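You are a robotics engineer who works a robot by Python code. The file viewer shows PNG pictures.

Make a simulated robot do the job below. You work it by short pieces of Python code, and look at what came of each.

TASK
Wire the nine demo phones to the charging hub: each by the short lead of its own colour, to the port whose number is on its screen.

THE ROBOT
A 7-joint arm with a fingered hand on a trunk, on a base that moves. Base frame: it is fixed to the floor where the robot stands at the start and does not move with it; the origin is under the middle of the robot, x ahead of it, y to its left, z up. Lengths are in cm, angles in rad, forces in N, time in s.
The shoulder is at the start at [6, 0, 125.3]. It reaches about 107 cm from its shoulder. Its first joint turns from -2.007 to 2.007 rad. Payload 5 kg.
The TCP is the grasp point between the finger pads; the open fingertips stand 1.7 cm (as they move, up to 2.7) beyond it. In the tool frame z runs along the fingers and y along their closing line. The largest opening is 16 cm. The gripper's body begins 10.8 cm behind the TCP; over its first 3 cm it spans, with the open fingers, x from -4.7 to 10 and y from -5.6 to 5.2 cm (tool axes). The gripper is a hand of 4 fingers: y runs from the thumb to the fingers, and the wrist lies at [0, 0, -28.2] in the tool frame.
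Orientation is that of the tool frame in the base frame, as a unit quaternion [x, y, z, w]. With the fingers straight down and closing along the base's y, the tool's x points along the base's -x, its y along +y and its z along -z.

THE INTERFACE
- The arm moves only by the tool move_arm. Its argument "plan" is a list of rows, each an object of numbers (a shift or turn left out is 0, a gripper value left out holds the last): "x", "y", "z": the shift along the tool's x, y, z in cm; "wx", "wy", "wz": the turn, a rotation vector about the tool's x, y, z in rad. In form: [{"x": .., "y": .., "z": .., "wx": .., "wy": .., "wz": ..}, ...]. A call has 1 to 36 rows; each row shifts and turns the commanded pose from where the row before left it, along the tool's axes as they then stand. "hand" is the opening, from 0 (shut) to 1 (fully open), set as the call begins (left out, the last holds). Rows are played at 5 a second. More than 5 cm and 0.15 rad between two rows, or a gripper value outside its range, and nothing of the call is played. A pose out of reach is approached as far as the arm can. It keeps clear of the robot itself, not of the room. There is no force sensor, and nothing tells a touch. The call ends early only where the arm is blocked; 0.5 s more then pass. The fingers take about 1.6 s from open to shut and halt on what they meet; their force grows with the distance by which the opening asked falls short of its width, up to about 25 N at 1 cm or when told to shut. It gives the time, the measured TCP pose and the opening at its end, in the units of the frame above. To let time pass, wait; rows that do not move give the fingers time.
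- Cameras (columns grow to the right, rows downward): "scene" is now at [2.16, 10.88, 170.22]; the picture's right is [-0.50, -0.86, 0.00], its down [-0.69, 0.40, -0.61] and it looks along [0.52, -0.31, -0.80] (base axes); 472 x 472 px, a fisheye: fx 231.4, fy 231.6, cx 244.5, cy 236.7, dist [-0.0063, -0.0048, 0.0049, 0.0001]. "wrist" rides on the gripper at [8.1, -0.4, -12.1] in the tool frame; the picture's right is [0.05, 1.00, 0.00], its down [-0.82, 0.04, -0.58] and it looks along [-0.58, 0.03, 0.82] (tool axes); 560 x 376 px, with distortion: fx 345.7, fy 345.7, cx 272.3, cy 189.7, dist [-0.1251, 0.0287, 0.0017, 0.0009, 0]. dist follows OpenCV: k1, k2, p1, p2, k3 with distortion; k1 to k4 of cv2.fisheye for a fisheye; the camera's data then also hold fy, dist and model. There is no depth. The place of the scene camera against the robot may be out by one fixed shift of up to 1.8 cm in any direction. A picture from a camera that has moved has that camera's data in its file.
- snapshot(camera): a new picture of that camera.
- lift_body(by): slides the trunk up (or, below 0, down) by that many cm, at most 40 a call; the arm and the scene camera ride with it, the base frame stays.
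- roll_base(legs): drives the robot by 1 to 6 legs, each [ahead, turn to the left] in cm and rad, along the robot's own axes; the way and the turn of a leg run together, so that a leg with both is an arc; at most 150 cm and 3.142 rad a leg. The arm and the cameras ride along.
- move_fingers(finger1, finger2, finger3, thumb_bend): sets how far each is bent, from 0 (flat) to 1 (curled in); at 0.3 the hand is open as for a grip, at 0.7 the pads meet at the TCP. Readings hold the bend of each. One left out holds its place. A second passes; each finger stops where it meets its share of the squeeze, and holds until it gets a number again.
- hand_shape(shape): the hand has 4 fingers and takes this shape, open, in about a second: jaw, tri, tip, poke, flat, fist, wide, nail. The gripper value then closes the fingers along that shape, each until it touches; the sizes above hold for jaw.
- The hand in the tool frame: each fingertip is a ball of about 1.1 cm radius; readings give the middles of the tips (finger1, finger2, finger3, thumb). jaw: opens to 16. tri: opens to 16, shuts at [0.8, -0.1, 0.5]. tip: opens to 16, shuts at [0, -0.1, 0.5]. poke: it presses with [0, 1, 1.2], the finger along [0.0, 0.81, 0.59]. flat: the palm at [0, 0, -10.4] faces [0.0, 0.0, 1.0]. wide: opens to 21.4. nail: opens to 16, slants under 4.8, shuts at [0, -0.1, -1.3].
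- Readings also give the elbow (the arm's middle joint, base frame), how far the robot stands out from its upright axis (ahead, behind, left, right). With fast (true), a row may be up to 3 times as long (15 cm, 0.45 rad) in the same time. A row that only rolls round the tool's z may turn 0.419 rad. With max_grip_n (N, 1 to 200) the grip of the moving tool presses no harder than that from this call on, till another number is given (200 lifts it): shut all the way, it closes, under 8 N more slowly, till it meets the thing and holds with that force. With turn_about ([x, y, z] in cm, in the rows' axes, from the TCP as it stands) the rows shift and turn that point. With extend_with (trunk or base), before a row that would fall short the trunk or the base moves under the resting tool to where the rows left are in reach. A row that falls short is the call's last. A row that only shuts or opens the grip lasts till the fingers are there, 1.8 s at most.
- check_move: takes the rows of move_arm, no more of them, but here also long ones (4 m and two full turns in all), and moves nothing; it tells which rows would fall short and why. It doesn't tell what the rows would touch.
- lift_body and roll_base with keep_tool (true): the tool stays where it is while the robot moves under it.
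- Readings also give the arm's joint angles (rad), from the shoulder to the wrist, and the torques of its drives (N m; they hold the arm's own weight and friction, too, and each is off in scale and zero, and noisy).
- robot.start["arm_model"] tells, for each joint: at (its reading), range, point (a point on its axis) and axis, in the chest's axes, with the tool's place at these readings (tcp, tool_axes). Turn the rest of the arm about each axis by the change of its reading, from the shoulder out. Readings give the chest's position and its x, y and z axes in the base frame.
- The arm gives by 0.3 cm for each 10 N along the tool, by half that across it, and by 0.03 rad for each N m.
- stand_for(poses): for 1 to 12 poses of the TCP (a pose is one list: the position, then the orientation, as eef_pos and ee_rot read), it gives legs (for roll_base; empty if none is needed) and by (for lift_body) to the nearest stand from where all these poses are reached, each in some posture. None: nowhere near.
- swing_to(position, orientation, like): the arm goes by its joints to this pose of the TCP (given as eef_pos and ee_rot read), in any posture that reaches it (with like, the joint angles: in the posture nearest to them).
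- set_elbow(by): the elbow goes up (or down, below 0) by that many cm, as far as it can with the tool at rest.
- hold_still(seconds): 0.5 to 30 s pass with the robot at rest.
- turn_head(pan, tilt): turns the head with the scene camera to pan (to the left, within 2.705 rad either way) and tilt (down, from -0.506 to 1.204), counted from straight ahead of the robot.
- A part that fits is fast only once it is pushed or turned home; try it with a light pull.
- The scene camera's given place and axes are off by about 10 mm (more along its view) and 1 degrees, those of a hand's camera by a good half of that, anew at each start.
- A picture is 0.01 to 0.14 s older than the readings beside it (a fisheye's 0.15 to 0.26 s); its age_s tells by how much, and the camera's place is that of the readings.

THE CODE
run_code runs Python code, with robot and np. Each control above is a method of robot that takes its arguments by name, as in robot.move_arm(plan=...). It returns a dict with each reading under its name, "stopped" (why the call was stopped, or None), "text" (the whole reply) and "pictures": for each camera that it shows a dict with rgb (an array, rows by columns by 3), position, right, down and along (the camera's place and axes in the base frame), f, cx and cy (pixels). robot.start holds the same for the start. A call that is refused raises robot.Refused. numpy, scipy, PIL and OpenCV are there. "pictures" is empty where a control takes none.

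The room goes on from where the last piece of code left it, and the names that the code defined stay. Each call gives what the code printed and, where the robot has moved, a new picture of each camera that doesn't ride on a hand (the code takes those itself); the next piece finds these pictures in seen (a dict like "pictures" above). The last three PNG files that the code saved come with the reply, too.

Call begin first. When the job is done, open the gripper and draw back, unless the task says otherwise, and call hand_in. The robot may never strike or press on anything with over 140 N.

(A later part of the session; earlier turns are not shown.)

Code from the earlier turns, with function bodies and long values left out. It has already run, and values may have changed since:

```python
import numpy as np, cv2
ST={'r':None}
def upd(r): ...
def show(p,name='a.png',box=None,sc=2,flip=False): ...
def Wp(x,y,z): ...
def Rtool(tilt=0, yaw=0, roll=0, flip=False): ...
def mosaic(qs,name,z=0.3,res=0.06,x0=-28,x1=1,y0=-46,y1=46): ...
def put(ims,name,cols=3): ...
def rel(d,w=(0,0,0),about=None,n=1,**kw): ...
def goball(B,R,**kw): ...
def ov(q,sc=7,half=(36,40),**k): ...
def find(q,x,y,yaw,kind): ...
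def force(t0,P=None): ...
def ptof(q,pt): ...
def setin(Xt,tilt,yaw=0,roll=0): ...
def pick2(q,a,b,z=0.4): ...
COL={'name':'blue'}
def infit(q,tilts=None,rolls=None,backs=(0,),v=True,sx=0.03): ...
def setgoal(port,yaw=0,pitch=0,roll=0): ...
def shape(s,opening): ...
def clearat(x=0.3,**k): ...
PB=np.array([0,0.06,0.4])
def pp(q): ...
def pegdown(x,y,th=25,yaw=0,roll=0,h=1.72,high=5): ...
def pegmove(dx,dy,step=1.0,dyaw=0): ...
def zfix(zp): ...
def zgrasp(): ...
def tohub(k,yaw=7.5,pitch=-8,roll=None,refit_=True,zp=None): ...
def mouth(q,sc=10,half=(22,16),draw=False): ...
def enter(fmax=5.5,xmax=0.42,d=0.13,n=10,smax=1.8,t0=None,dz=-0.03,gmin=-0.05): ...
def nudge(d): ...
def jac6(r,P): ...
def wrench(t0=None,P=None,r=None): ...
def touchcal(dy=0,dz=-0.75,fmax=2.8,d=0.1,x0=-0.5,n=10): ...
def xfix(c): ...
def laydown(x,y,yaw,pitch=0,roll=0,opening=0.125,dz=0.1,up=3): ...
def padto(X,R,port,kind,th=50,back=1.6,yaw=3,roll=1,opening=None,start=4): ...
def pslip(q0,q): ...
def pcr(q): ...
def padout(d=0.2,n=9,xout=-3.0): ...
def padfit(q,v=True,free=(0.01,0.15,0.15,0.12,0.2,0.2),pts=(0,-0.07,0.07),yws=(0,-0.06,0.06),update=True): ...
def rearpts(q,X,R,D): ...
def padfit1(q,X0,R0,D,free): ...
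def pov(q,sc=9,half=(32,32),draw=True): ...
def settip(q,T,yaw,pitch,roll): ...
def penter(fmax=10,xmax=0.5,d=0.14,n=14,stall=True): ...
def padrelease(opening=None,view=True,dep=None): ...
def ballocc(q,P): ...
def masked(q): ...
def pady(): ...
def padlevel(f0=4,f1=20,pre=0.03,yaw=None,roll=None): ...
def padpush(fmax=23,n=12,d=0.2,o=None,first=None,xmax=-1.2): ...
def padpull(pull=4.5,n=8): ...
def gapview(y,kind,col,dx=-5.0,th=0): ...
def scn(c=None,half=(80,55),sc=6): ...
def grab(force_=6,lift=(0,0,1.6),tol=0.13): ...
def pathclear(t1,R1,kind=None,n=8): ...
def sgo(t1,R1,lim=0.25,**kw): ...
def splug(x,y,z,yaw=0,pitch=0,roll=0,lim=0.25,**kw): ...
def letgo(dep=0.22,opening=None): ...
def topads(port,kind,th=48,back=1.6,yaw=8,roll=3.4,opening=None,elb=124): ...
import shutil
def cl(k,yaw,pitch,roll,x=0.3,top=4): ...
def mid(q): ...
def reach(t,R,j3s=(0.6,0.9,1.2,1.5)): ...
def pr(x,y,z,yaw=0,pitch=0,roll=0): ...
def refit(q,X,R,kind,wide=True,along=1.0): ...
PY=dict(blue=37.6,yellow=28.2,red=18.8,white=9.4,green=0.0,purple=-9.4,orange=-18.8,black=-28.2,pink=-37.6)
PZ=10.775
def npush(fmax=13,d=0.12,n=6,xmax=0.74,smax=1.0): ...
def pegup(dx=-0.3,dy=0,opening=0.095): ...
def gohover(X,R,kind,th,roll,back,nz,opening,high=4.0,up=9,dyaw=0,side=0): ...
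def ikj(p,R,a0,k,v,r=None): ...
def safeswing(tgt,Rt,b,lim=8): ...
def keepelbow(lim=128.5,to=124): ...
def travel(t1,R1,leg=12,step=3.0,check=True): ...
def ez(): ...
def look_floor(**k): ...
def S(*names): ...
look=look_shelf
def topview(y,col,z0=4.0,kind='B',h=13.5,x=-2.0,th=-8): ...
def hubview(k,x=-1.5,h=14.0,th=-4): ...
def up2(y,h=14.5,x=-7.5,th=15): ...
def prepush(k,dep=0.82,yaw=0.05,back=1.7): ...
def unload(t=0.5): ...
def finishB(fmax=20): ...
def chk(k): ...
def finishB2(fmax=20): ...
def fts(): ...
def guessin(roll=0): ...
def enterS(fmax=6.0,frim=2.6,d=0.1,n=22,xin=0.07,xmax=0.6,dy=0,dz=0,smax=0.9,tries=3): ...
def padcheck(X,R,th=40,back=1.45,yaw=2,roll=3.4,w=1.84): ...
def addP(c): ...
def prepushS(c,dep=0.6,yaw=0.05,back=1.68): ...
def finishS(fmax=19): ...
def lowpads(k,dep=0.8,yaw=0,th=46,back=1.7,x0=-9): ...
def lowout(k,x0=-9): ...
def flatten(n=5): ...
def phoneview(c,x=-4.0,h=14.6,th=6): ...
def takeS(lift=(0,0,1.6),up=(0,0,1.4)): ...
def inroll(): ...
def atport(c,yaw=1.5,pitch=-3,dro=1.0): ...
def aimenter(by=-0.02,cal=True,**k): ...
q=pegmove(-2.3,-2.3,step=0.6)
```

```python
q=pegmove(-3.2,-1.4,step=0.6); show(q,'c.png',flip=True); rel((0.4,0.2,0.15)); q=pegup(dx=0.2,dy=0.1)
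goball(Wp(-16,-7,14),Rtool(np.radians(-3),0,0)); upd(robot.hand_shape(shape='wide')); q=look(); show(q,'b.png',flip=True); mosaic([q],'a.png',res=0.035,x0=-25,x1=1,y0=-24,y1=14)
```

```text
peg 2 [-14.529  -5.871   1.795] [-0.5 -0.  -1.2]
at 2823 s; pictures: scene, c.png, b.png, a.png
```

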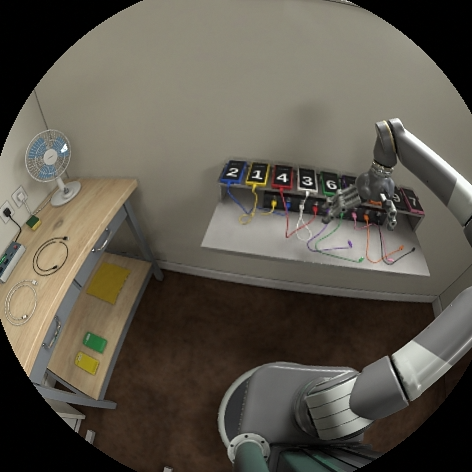

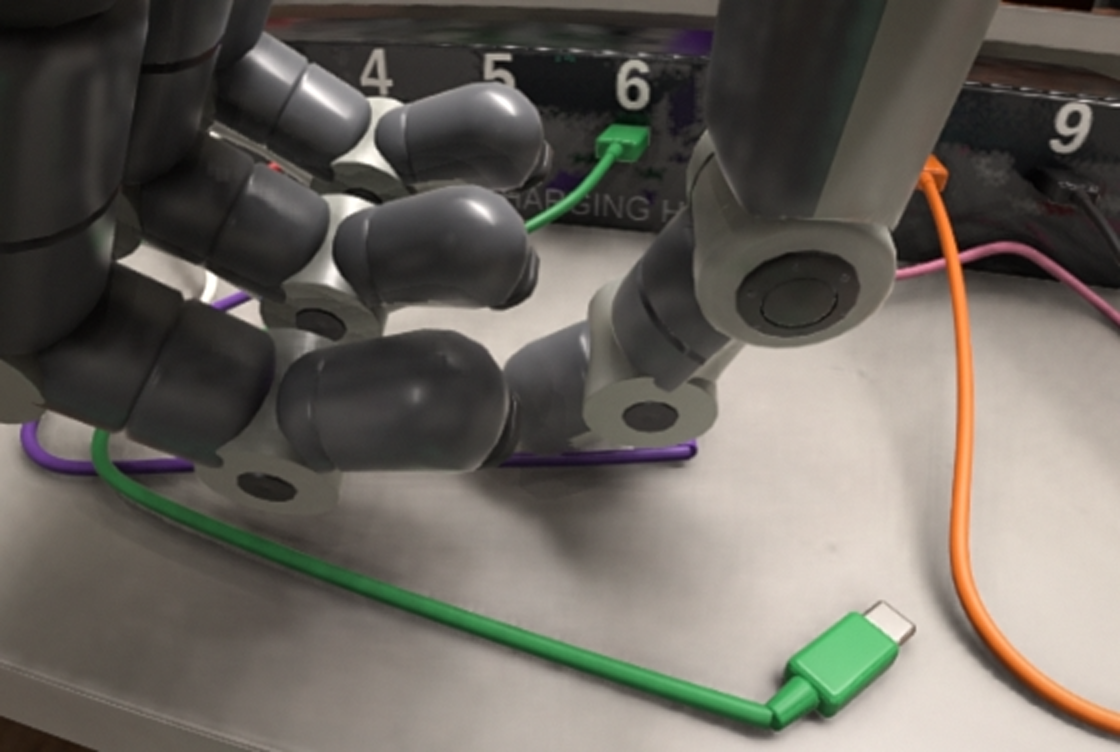

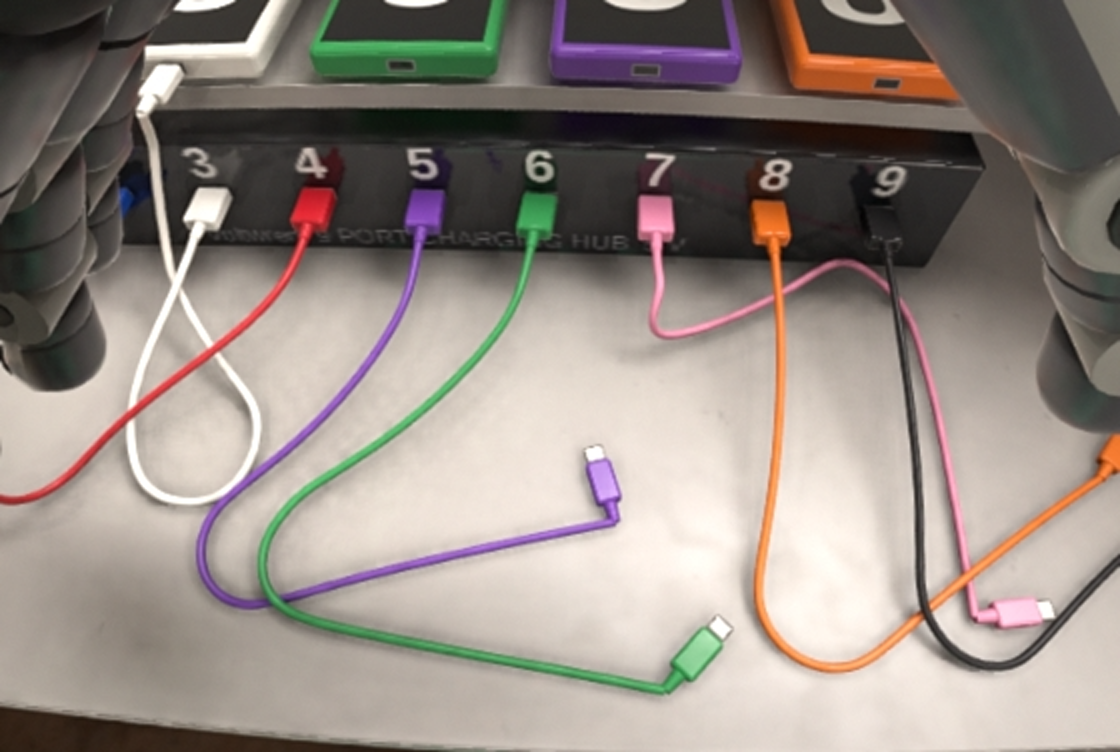

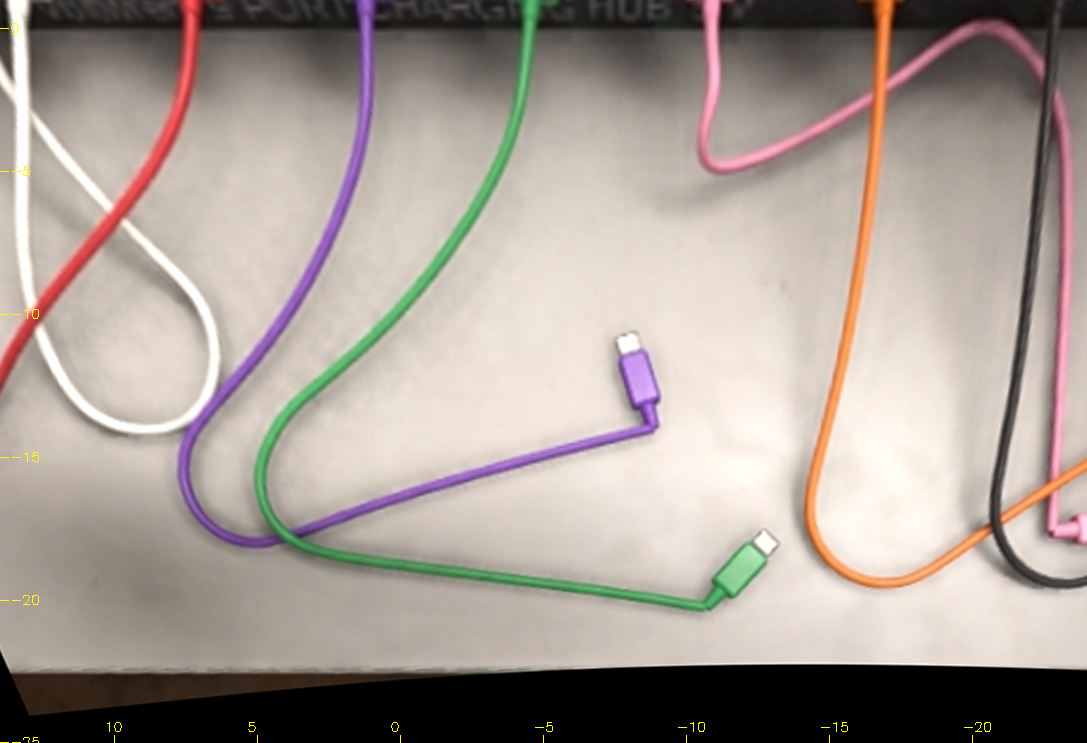

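```python
COL['name']='green'; x,y,yaw=pick2(q,(683,672),(713,636),z=0.55); X,R=find(q,x,y,yaw,'S')
X,R=gohover(X,R,'S',8,1.2,1.35,0.22,0.09)
```

```text
found pos [-18.278 -12.453   0.304] yaw -41.0 pitch(down+) 12.3 roll 0.1 4.53
[[(0.35, 'f1', 'shelf'), (0.83, 'th', 'shelf')], [(4.35, 'f1', 'shelf'), (4.83, 'th', 'shelf')]]
[1.393, 1.063, 1.831, 1.958, -1.733, 1.869, -0.794]
far  pos [-18.38  -12.516   0.311] yaw -44.0 pitch(down+) 5.6 roll -0.5 7.48
near pos [-18.26  -12.54    0.305] yaw -41.8 pitch(down+) 5.0 roll 0.3 7.44
hover lm 0 N [-19.218 -11.772   0.965] tq [-17.41, 11.19, -5.07, -0.15, -0.24, -0.15] f2 [1.89, -1.16] th [-2.01, -1.38] idle [12.23, -1.17] [12.17, -1.16] w 1.49
at 2831 s; pictures: scene, a.png, b.png
```

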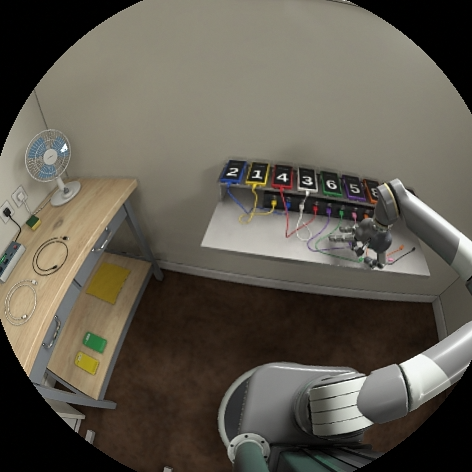

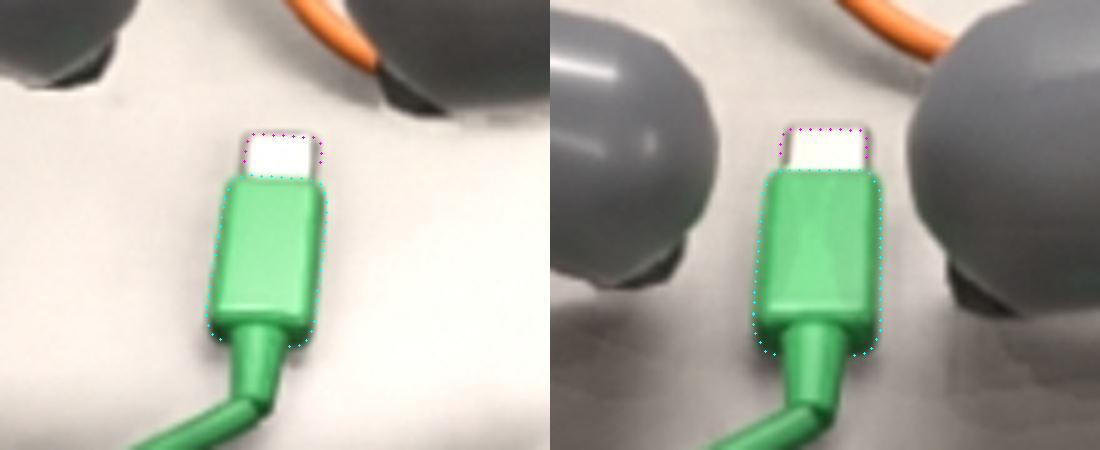

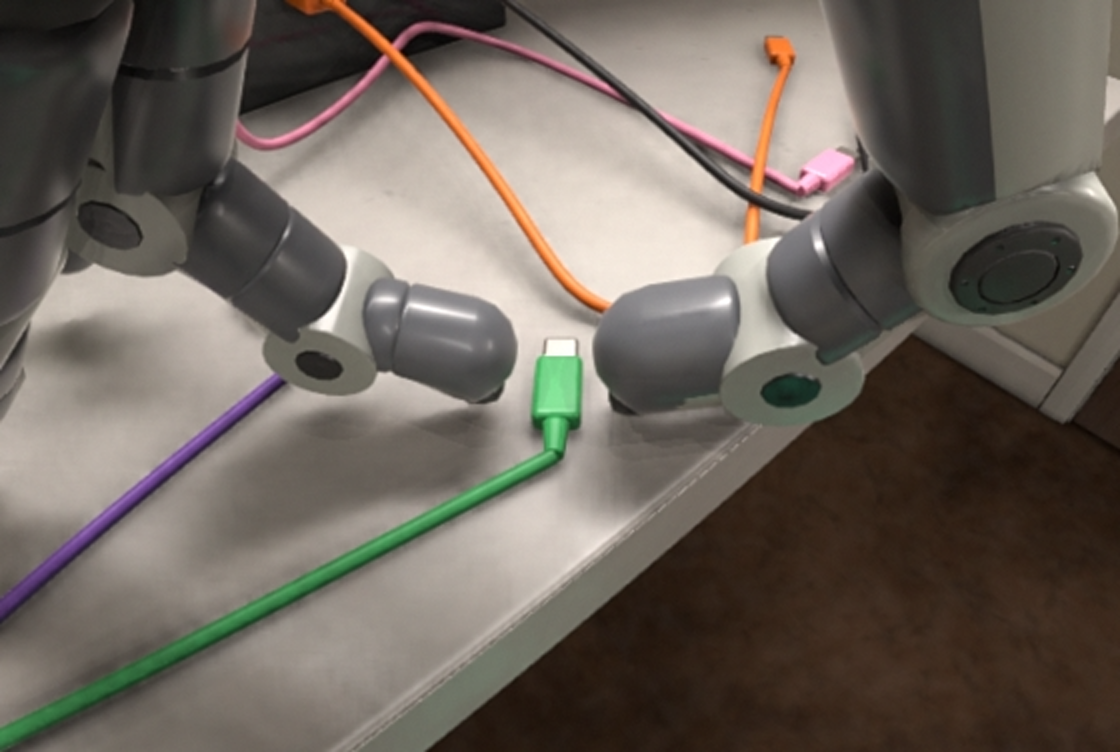

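```python
q=takeS()
```

```text
down lm 0 N [-19.346 -11.793   0.294] err(plug axes) [-0.08  0.   -0.07] F [-0.   0.1 -0.6]
width 0.31 0.28 held True
f2 [1.09, -1.11] th [-1.51, -1.29] gap 0.30
  infit in tool [-1.256 -0.09   0.033] tilt 12.7 yaw -1.7 roll 1.5 4.98 reg 0.89
  infit in tool [-1.27  -0.089  0.048] tilt 12.5 yaw -1.7 roll 1.2 5.05 reg 0.89
zp -0.23314985387537024
at 2838 s; pictures: scene, c.png, a.png, b.png
```

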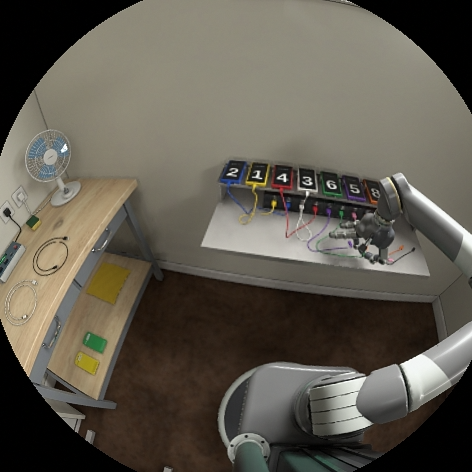

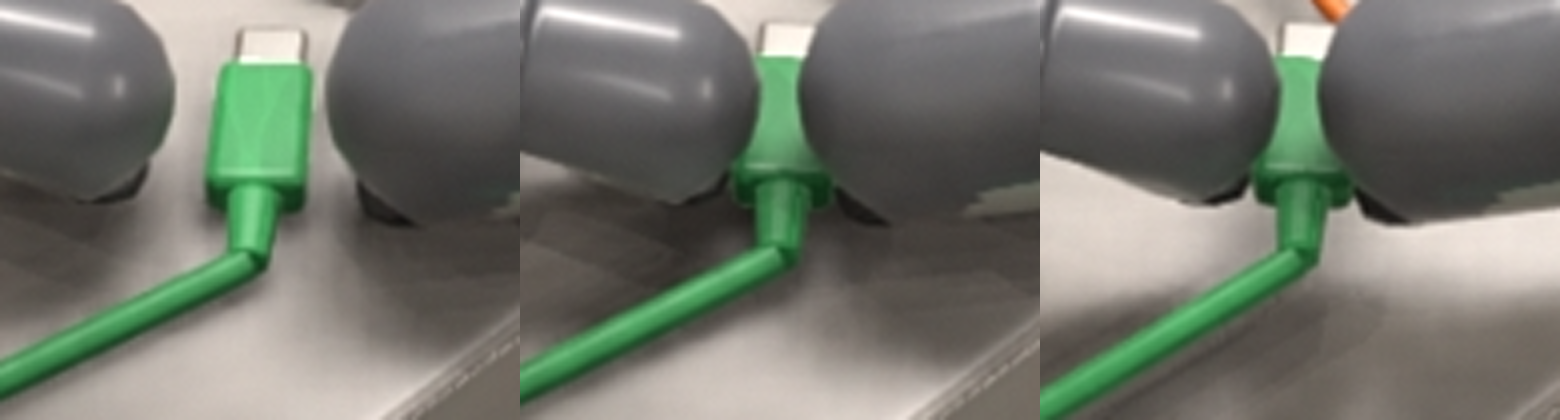

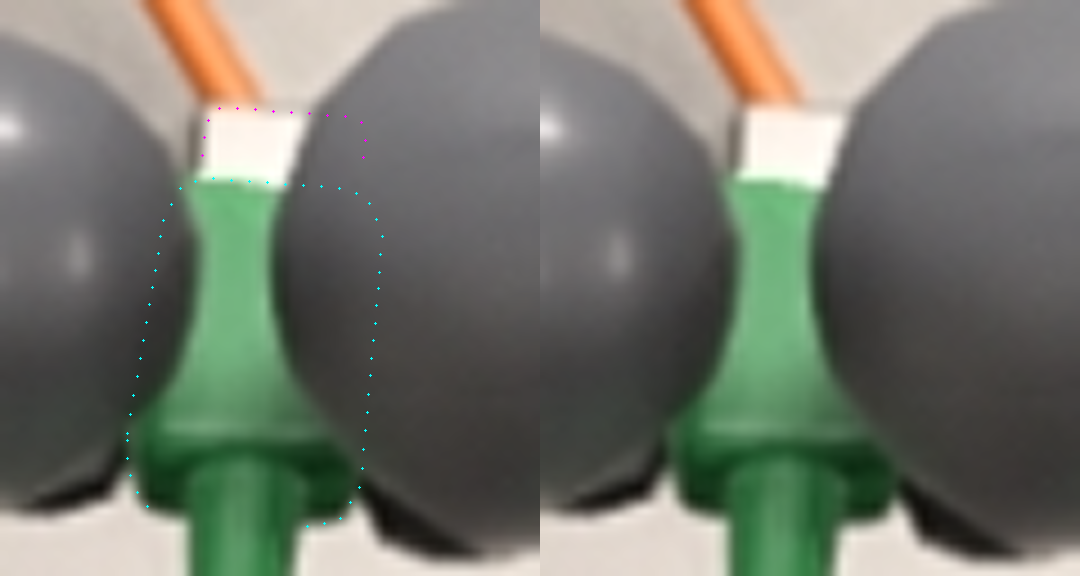

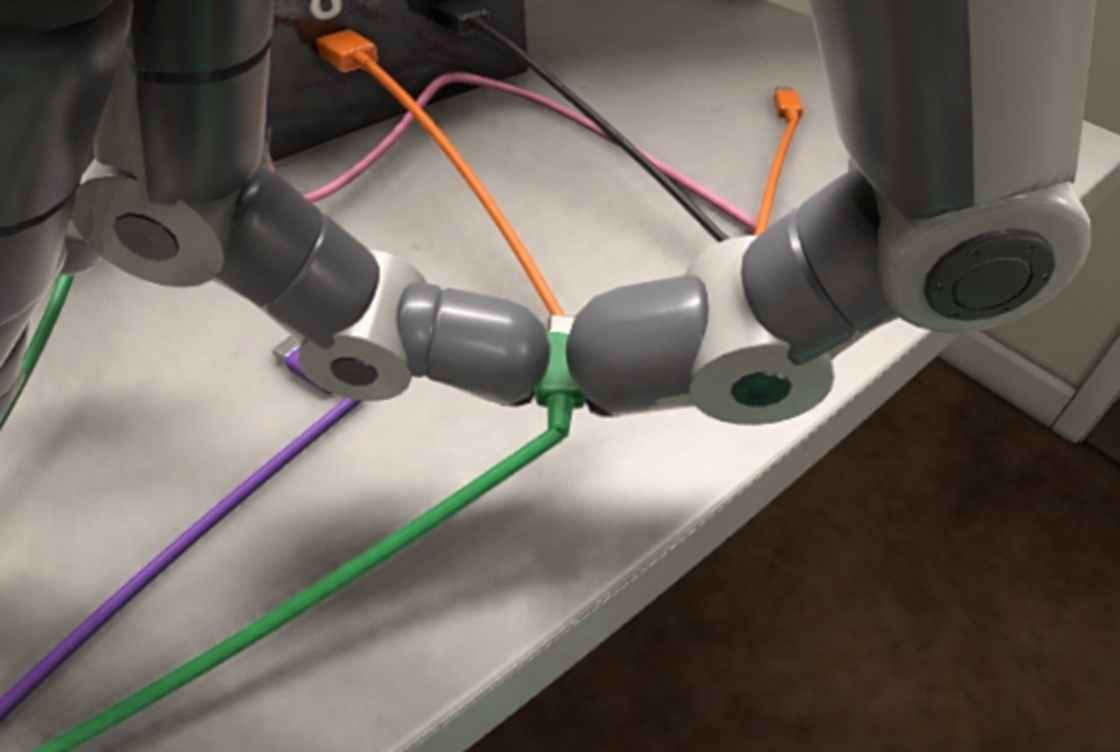

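```python
splug(-16,-10,13,-30,-3,2,step=2.5); travel(*pr(-11,-2,19,0,-3,2),step=2.5); splug(-5.5,0,13.5,1,-3,2,step=2)
q=atport('green')
```

```text
roll 2.2 [(0.29, 'f3', 'phones'), (0.81, 'thtip', 'phones'), (0.96, 'th', 'phones'), (1.06, 'f2tip', 'phones')]
  infit in tool [-1.282 -0.099  0.066] tilt 9.6 yaw -1.8 roll 4.7 3.73 reg 0.88
15 pos [-3.085 -0.004 11.105] yaw 1.4 pitch(down+) -6.1 roll 5.6 f2 [1.09, -1.11] th [-1.51, -1.29] gap 0.30 1.91 [0.969, 1.084, 1.696, 1.634, -1.763, 1.716, -1.415]
at 2844 s; pictures: scene, a.png, b.png
```

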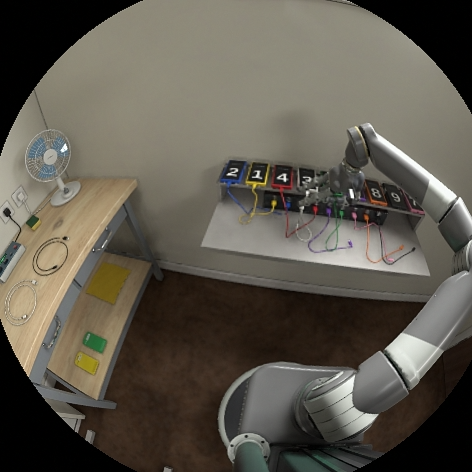

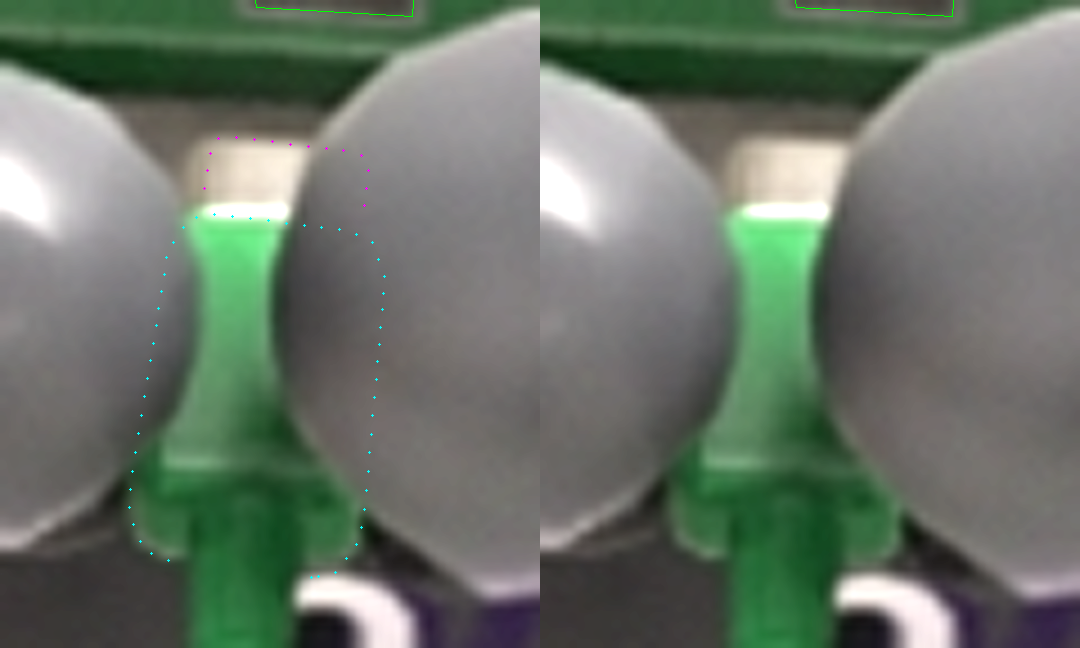

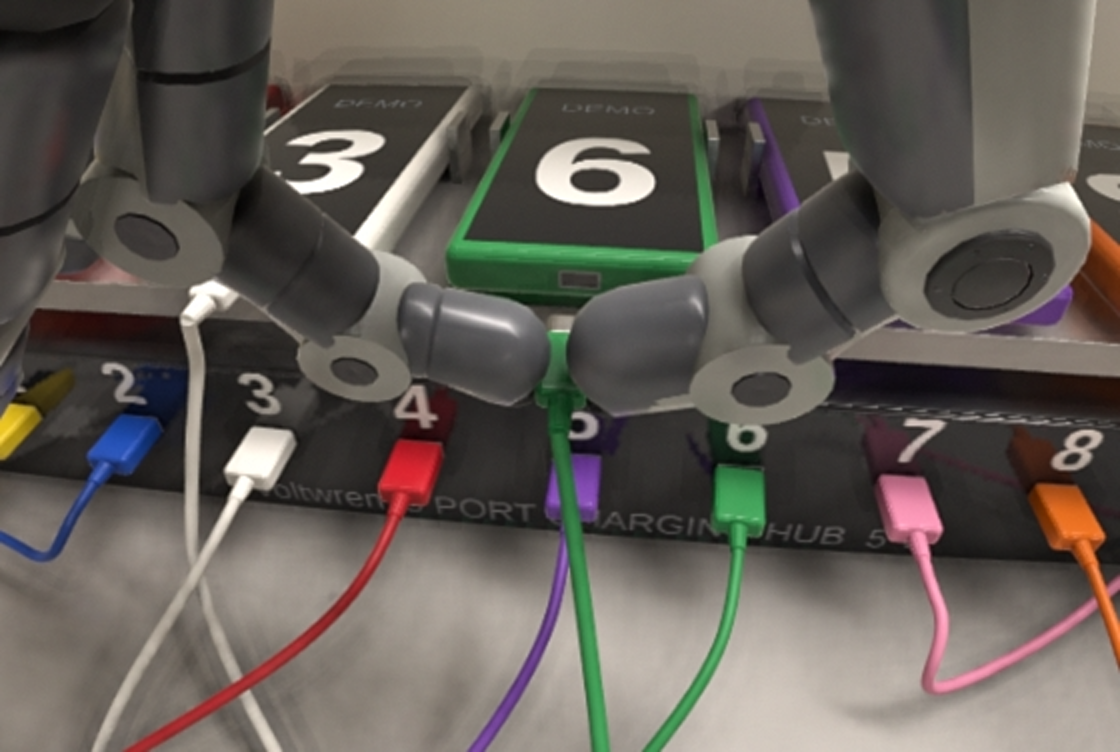

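```python
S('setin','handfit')
G=ST['G']; setin([-1.3,0.015,0.07],10.5,0.8,0.0); a=ov(q,sc=9,half=(30,36)); infit(q,tilts=(0,-3,3),rolls=(0,)); b=ov(q,sc=9,half=(30,36)); put([a,b],'a.png')
```

```text
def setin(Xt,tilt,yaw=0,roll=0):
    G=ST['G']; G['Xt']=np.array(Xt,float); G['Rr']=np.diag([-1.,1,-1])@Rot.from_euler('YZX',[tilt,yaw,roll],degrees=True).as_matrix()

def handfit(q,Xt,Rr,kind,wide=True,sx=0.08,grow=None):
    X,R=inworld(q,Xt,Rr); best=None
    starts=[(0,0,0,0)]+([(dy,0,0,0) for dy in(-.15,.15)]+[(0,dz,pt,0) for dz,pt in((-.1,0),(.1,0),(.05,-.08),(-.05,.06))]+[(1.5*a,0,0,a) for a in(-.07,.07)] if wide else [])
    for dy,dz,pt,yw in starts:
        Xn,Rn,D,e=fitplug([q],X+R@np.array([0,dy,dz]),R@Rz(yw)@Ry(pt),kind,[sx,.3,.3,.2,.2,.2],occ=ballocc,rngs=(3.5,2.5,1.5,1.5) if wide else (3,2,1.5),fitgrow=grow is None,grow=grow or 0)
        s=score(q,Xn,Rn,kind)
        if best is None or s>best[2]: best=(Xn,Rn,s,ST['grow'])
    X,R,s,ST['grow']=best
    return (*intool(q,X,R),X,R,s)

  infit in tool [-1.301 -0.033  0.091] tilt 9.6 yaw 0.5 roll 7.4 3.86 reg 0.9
at 2844 s; pictures: a.png
```

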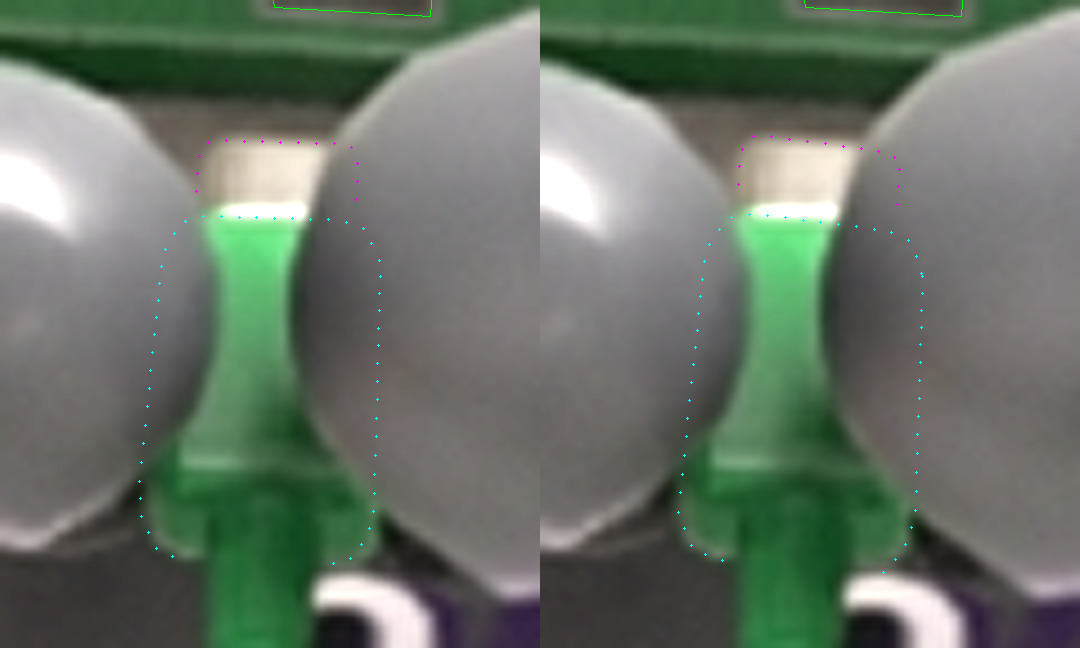

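```python
setin([-1.3,-0.025,0.075],10.3,0.6,0.5); put([ov(q,sc=9,half=(30,36))],'c.png')
setgoal((PY['green'],PZ),1.5,-3,1.5); print(clearat(0.25))
r_=aimenter()
```

```text
[(0.29, 'f3', 'phones'), (0.87, 'thtip', 'phones'), (1.01, 'f2tip', 'phones'), (1.1, 'th', 'phones'), (1.31, 'f2', 'phones')]
 touch lm 17 tip [-0.428 -1.147 10.953] corner -0.411 F [-0.2  0.2 -0.3] f3 0.36
 touch lm 16 tip [-0.314 -1.059 10.911] corner -0.297 F [-0.3 -0.1  0.3] f3 0.31
 touch lm 16 tip [-0.201 -1.055 10.791] corner -0.184 F [ 0.  0. -0.] f3 0.19
 touch lm 16 tip [-0.112 -1.028 10.793] corner -0.096 F [-0.2  0.  -0.1] f3 0.18
 touch lm 17 tip [-0.043 -1.101 10.778] corner -0.026 F [ 0.  -0.2  0.9] f3 0.18
 touch lm 16 tip [-0.031 -1.094 10.773] corner -0.015 F [3.3 0.5 0.1] f3 0.17
  xfix in tool [-1.312 -0.024  0.09 ] tilt 10.3 yaw 0.6 roll 0.5 zp -0.15
  servo 0 lm 17 tip [-0.971  0.129 10.654] rot [0.3 0.4 0.4]
  servo 1 lm 18 tip [-0.16   0.004 10.736] rot [0.1 0.3 0.4]
  servo 2 lm 18 tip [-0.375 -0.039 10.746] rot [0.1 0.3 0.4]
 enter lm 18 tip [-0.269 -0.032 10.741] F [ 0.1  0.1 -0.1] slip [-0.   0.1  1. ] f3 0.06 gap 0.3
 enter lm 18 tip [-0.089 -0.113 10.791] F [-0.  -0.2  0.7] slip [-0.   0.1  1. ] f3 0.11 gap 0.3
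 enter lm 18 tip [-0.043 -0.004 10.792] F [0.7 0.4 0.6] slip [-0.1  0.   1. ] f3 0.11 gap 0.3
 enter lm 18 tip [ 0.003  0.009 10.786] F [1.8 0.5 0.3] slip [-0.1  0.1  1. ] f3 0.11 gap 0.3
 enter lm 17 tip [ 0.079  0.031 10.784] F [3.9 0.9 0.6] slip [-0.1  0.   0.9] f3 0.11 gap 0.3
 enter lm 18 tip [ 0.08   0.029 10.787] F [3.9 0.6 0.5] slip [-0.1  0.   0.9] f3 0.11 gap 0.3
 enter lm 18 tip [ 0.093  0.037 10.789] F [5.5 1.4 0.3] slip [-0.1  0.   0.9] f3 0.11 gap 0.3
 enter lm 18 tip [ 0.144  0.05  10.778] F [7.9 2.2 0.7] slip [-0.  -0.   0.9] f3 0.1 gap 0.3
in
at 2857 s; pictures: scene, c.png, a.png, b.png
```

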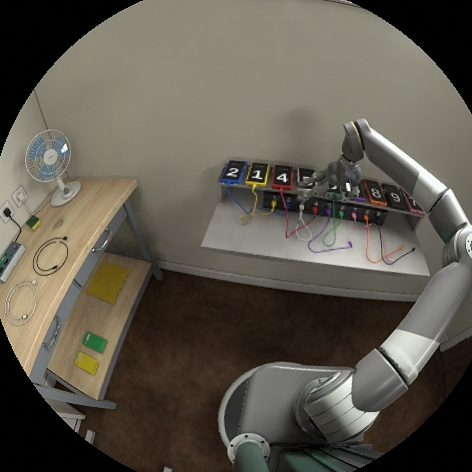

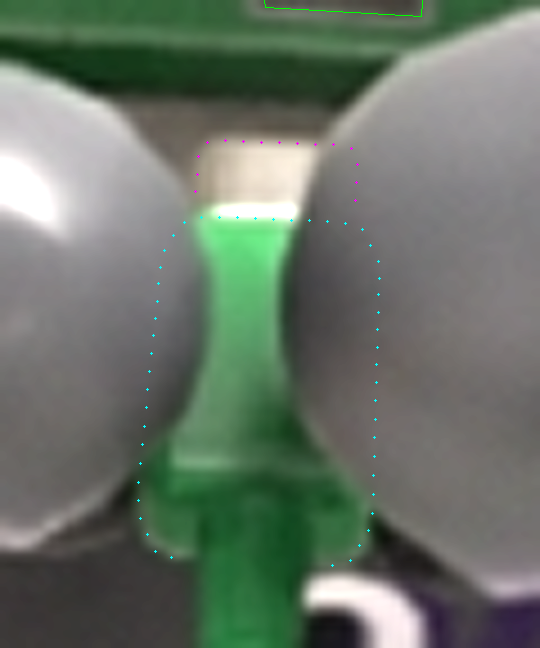

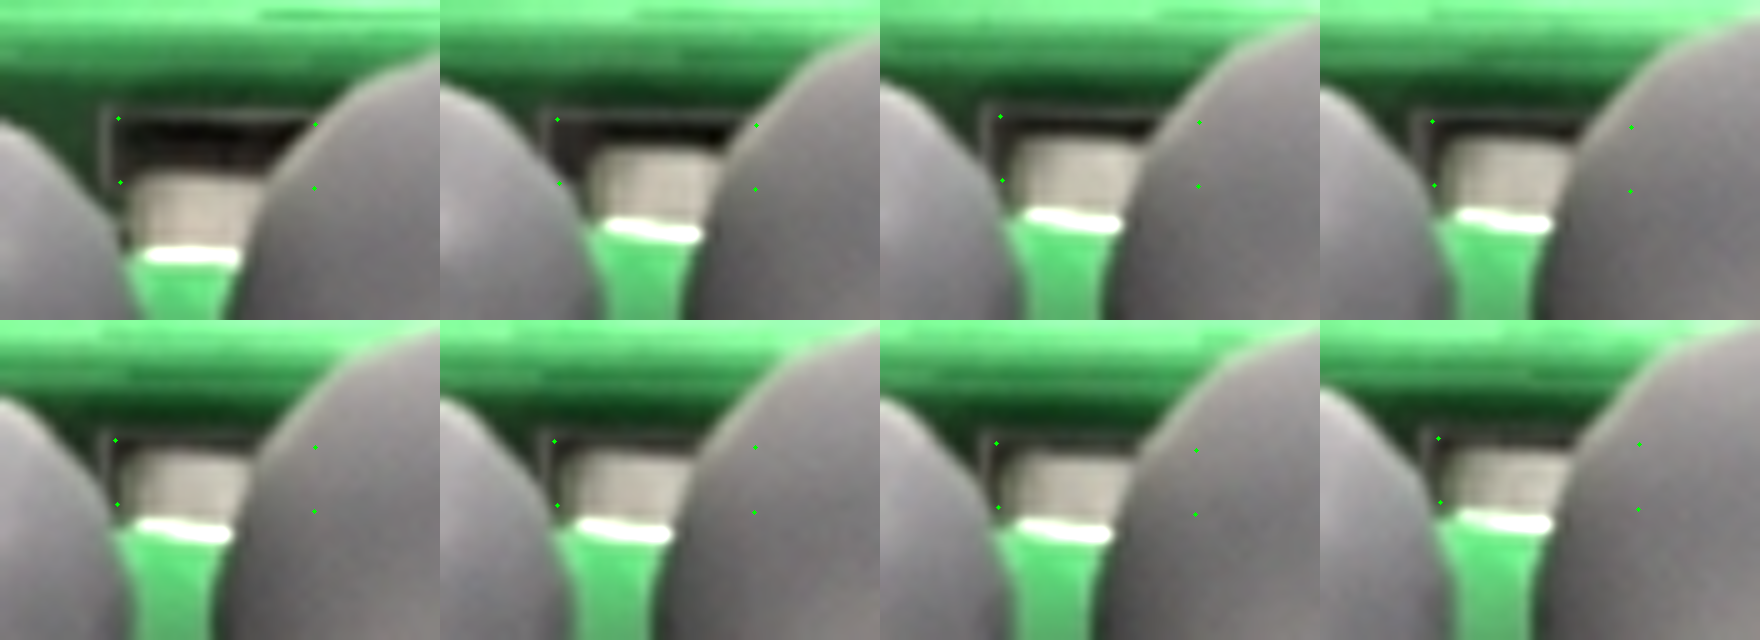

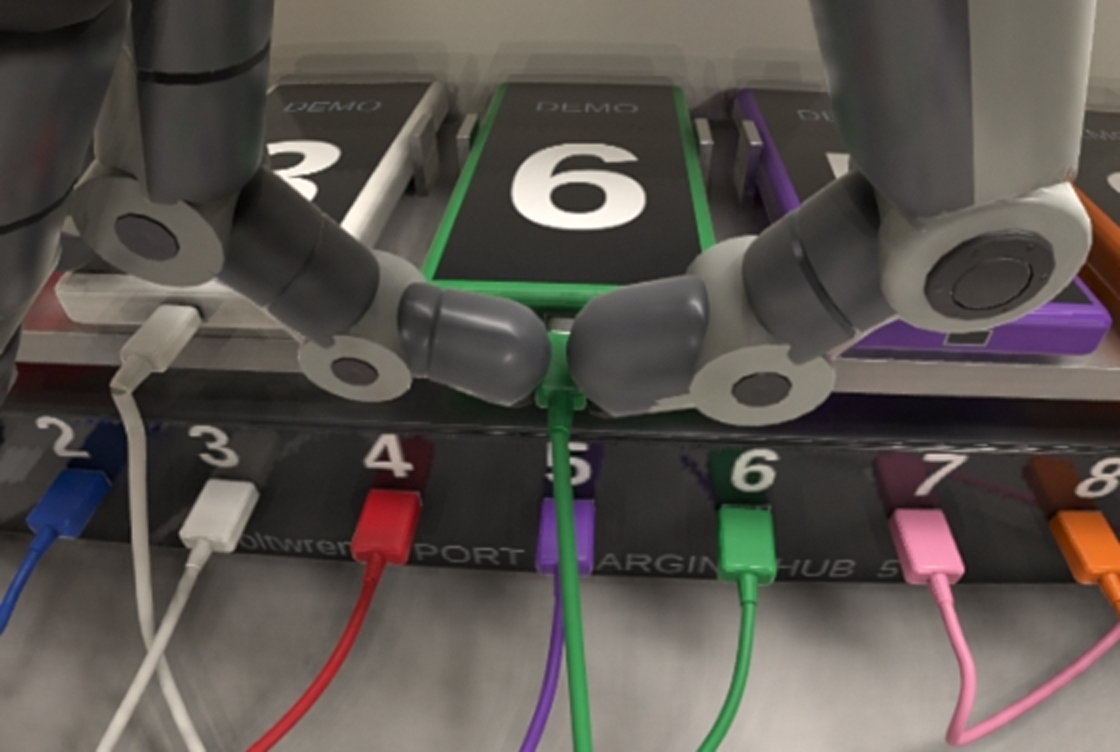

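```python
X,R=letgo(0.18); shutil.copy('a.png','c.png'); c=padcheck(X,R,back=1.62); print(c)
if 0.1<ST['hang'][0]<0.3 and abs(ST['hang'][2])<0.35 and min(a[0][0] for a in c)>0.3: topads((PY['green'],PZ),'S',th=40,back=1.62,yaw=2,roll=3.4,elb=126)
```

```text
hang depth 0.18 pos [-0.538  0.006 10.711] yaw 0.1 pitch(down+) -6.0 roll 0.2 4.02
[[(0.94, 'thtip', 'phones'), (1.11, 'f2tip', 'phones')], [(1.71, 'thtip', 'phones'), (1.87, 'f2tip', 'phones')], [(3.93, 'thtip', 'phones'), (4.13, 'f2tip', 'phones')]]
hang depth 0.18 pos [-0.539  0.002 10.721] yaw 0.2 pitch(down+) -4.9 roll 0.6 4.02
[(0.94, 'thtip', 'phones'), (1.11, 'f2tip', 'phones'), (1.73, 'thtip', 'upper'), (1.93, 'f2tip', 'upper')]
pads at [-2.145  0.01  10.528] err [-0.01 -0.01  0.06] lm 21 F [-2.5 -1.1  2.4] [1.22, 0.895, 1.623, 1.988, -1.721, 0.965, -0.848]
at 2870 s; pictures: scene, c.png, a.png, b.png
```

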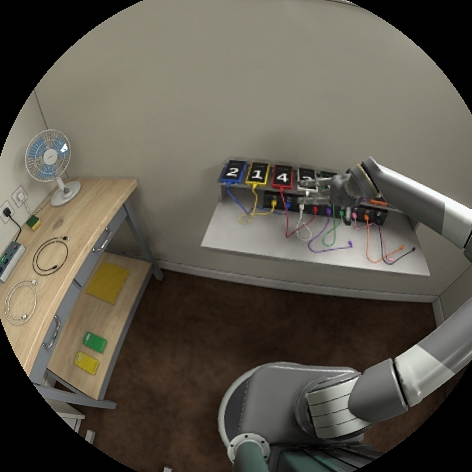

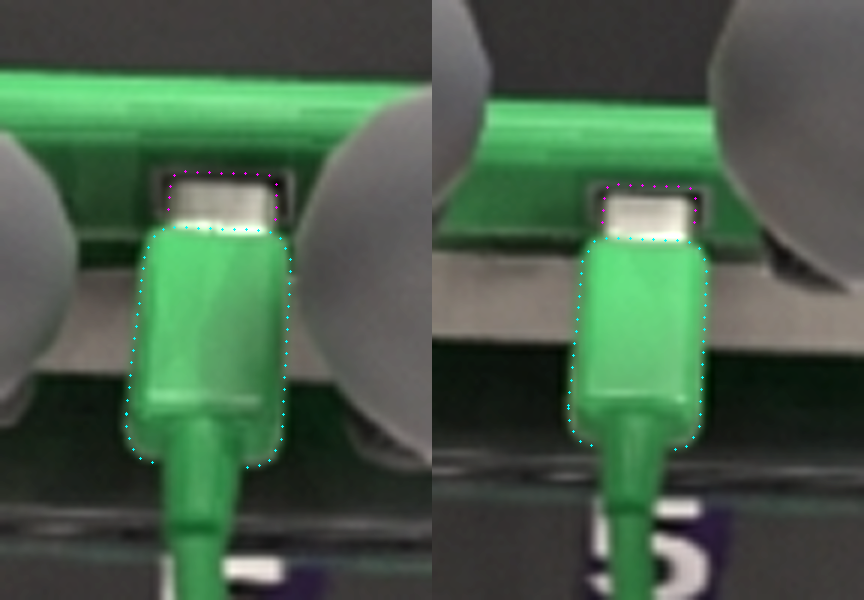

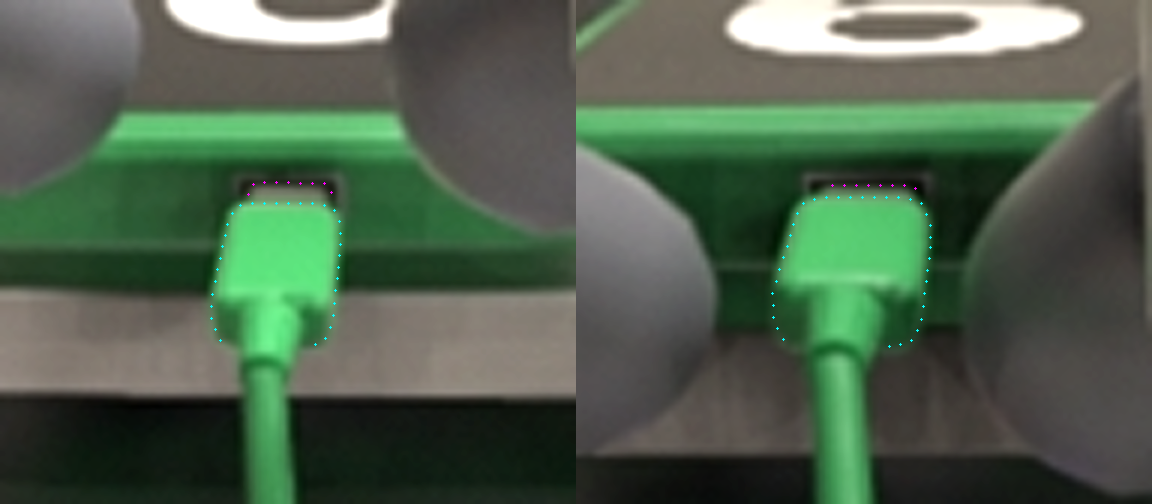

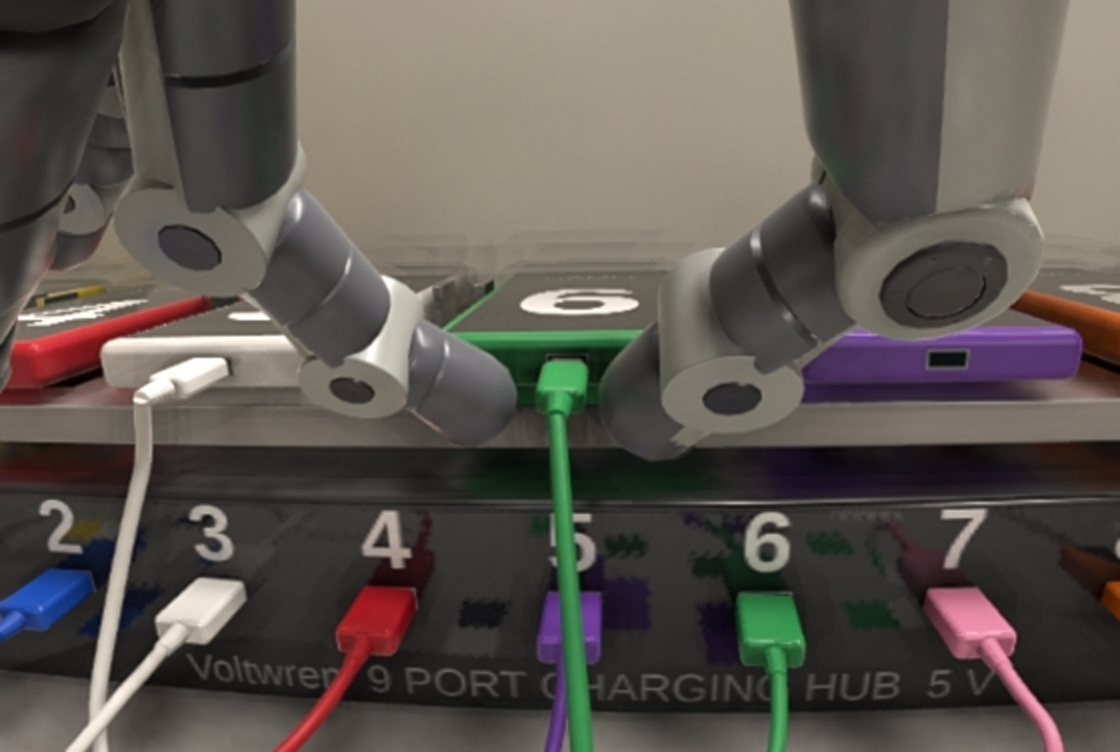

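```python
X,R=finishS(fmax=18); addP('green')
```

```text
shut [-2.171 -0.001 10.533] 0.7 level [-2.19   0.003 10.753] 0.58 F [0.1 0.5 0.2] [0.0, 0.69, 0.03, 0.68] 0.13
 push lm 22 [-2.144  0.09  10.728] F [4.1 2.  0.3] slip [ 1.  -0.4  1. ] f3 2.75
 push lm 22 [-2.094  0.103 10.781] F [5.9 1.9 1.4] slip [ 1.4 -0.1  1. ] f3 2.77
 push lm 22 [-1.952  0.112 10.744] F [9.7 2.3 0.6] slip [ 2.  -0.6  1. ] f3 2.67
 push lm 21 [-1.824  0.085 10.783] F [13.6  2.1  0.4] slip [ 2.3 -0.2  1. ] f3 2.66
 push lm 22 [-1.571  0.04  10.736] F [11.5  1.2 -0.1] slip [ 2.1 -0.4  1. ] f3 2.54
 push lm 21 [-1.473  0.054 10.752] F [13.2  1.8  0.6] slip [ 2.2 -0.4  1. ] f3 2.53
 push lm 22 [-1.432  0.029 10.749] F [15.2  1.3  1.1] slip [ 2.1 -0.5  1. ] f3 2.52
 push lm 22 [-1.365  0.072 10.678] F [19.5  2.1  1.3] slip [ 1.1 -1.7  1. ] f3 2.45
 unload [ 1.2 -1.5 -0.3]
hang depth 0.75 pos [ 0.031  0.011 10.786] yaw -0.1 pitch(down+) 0.5 roll 0.0 1.75
at 2883 s; pictures: scene, c.png, a.png, b.png
```

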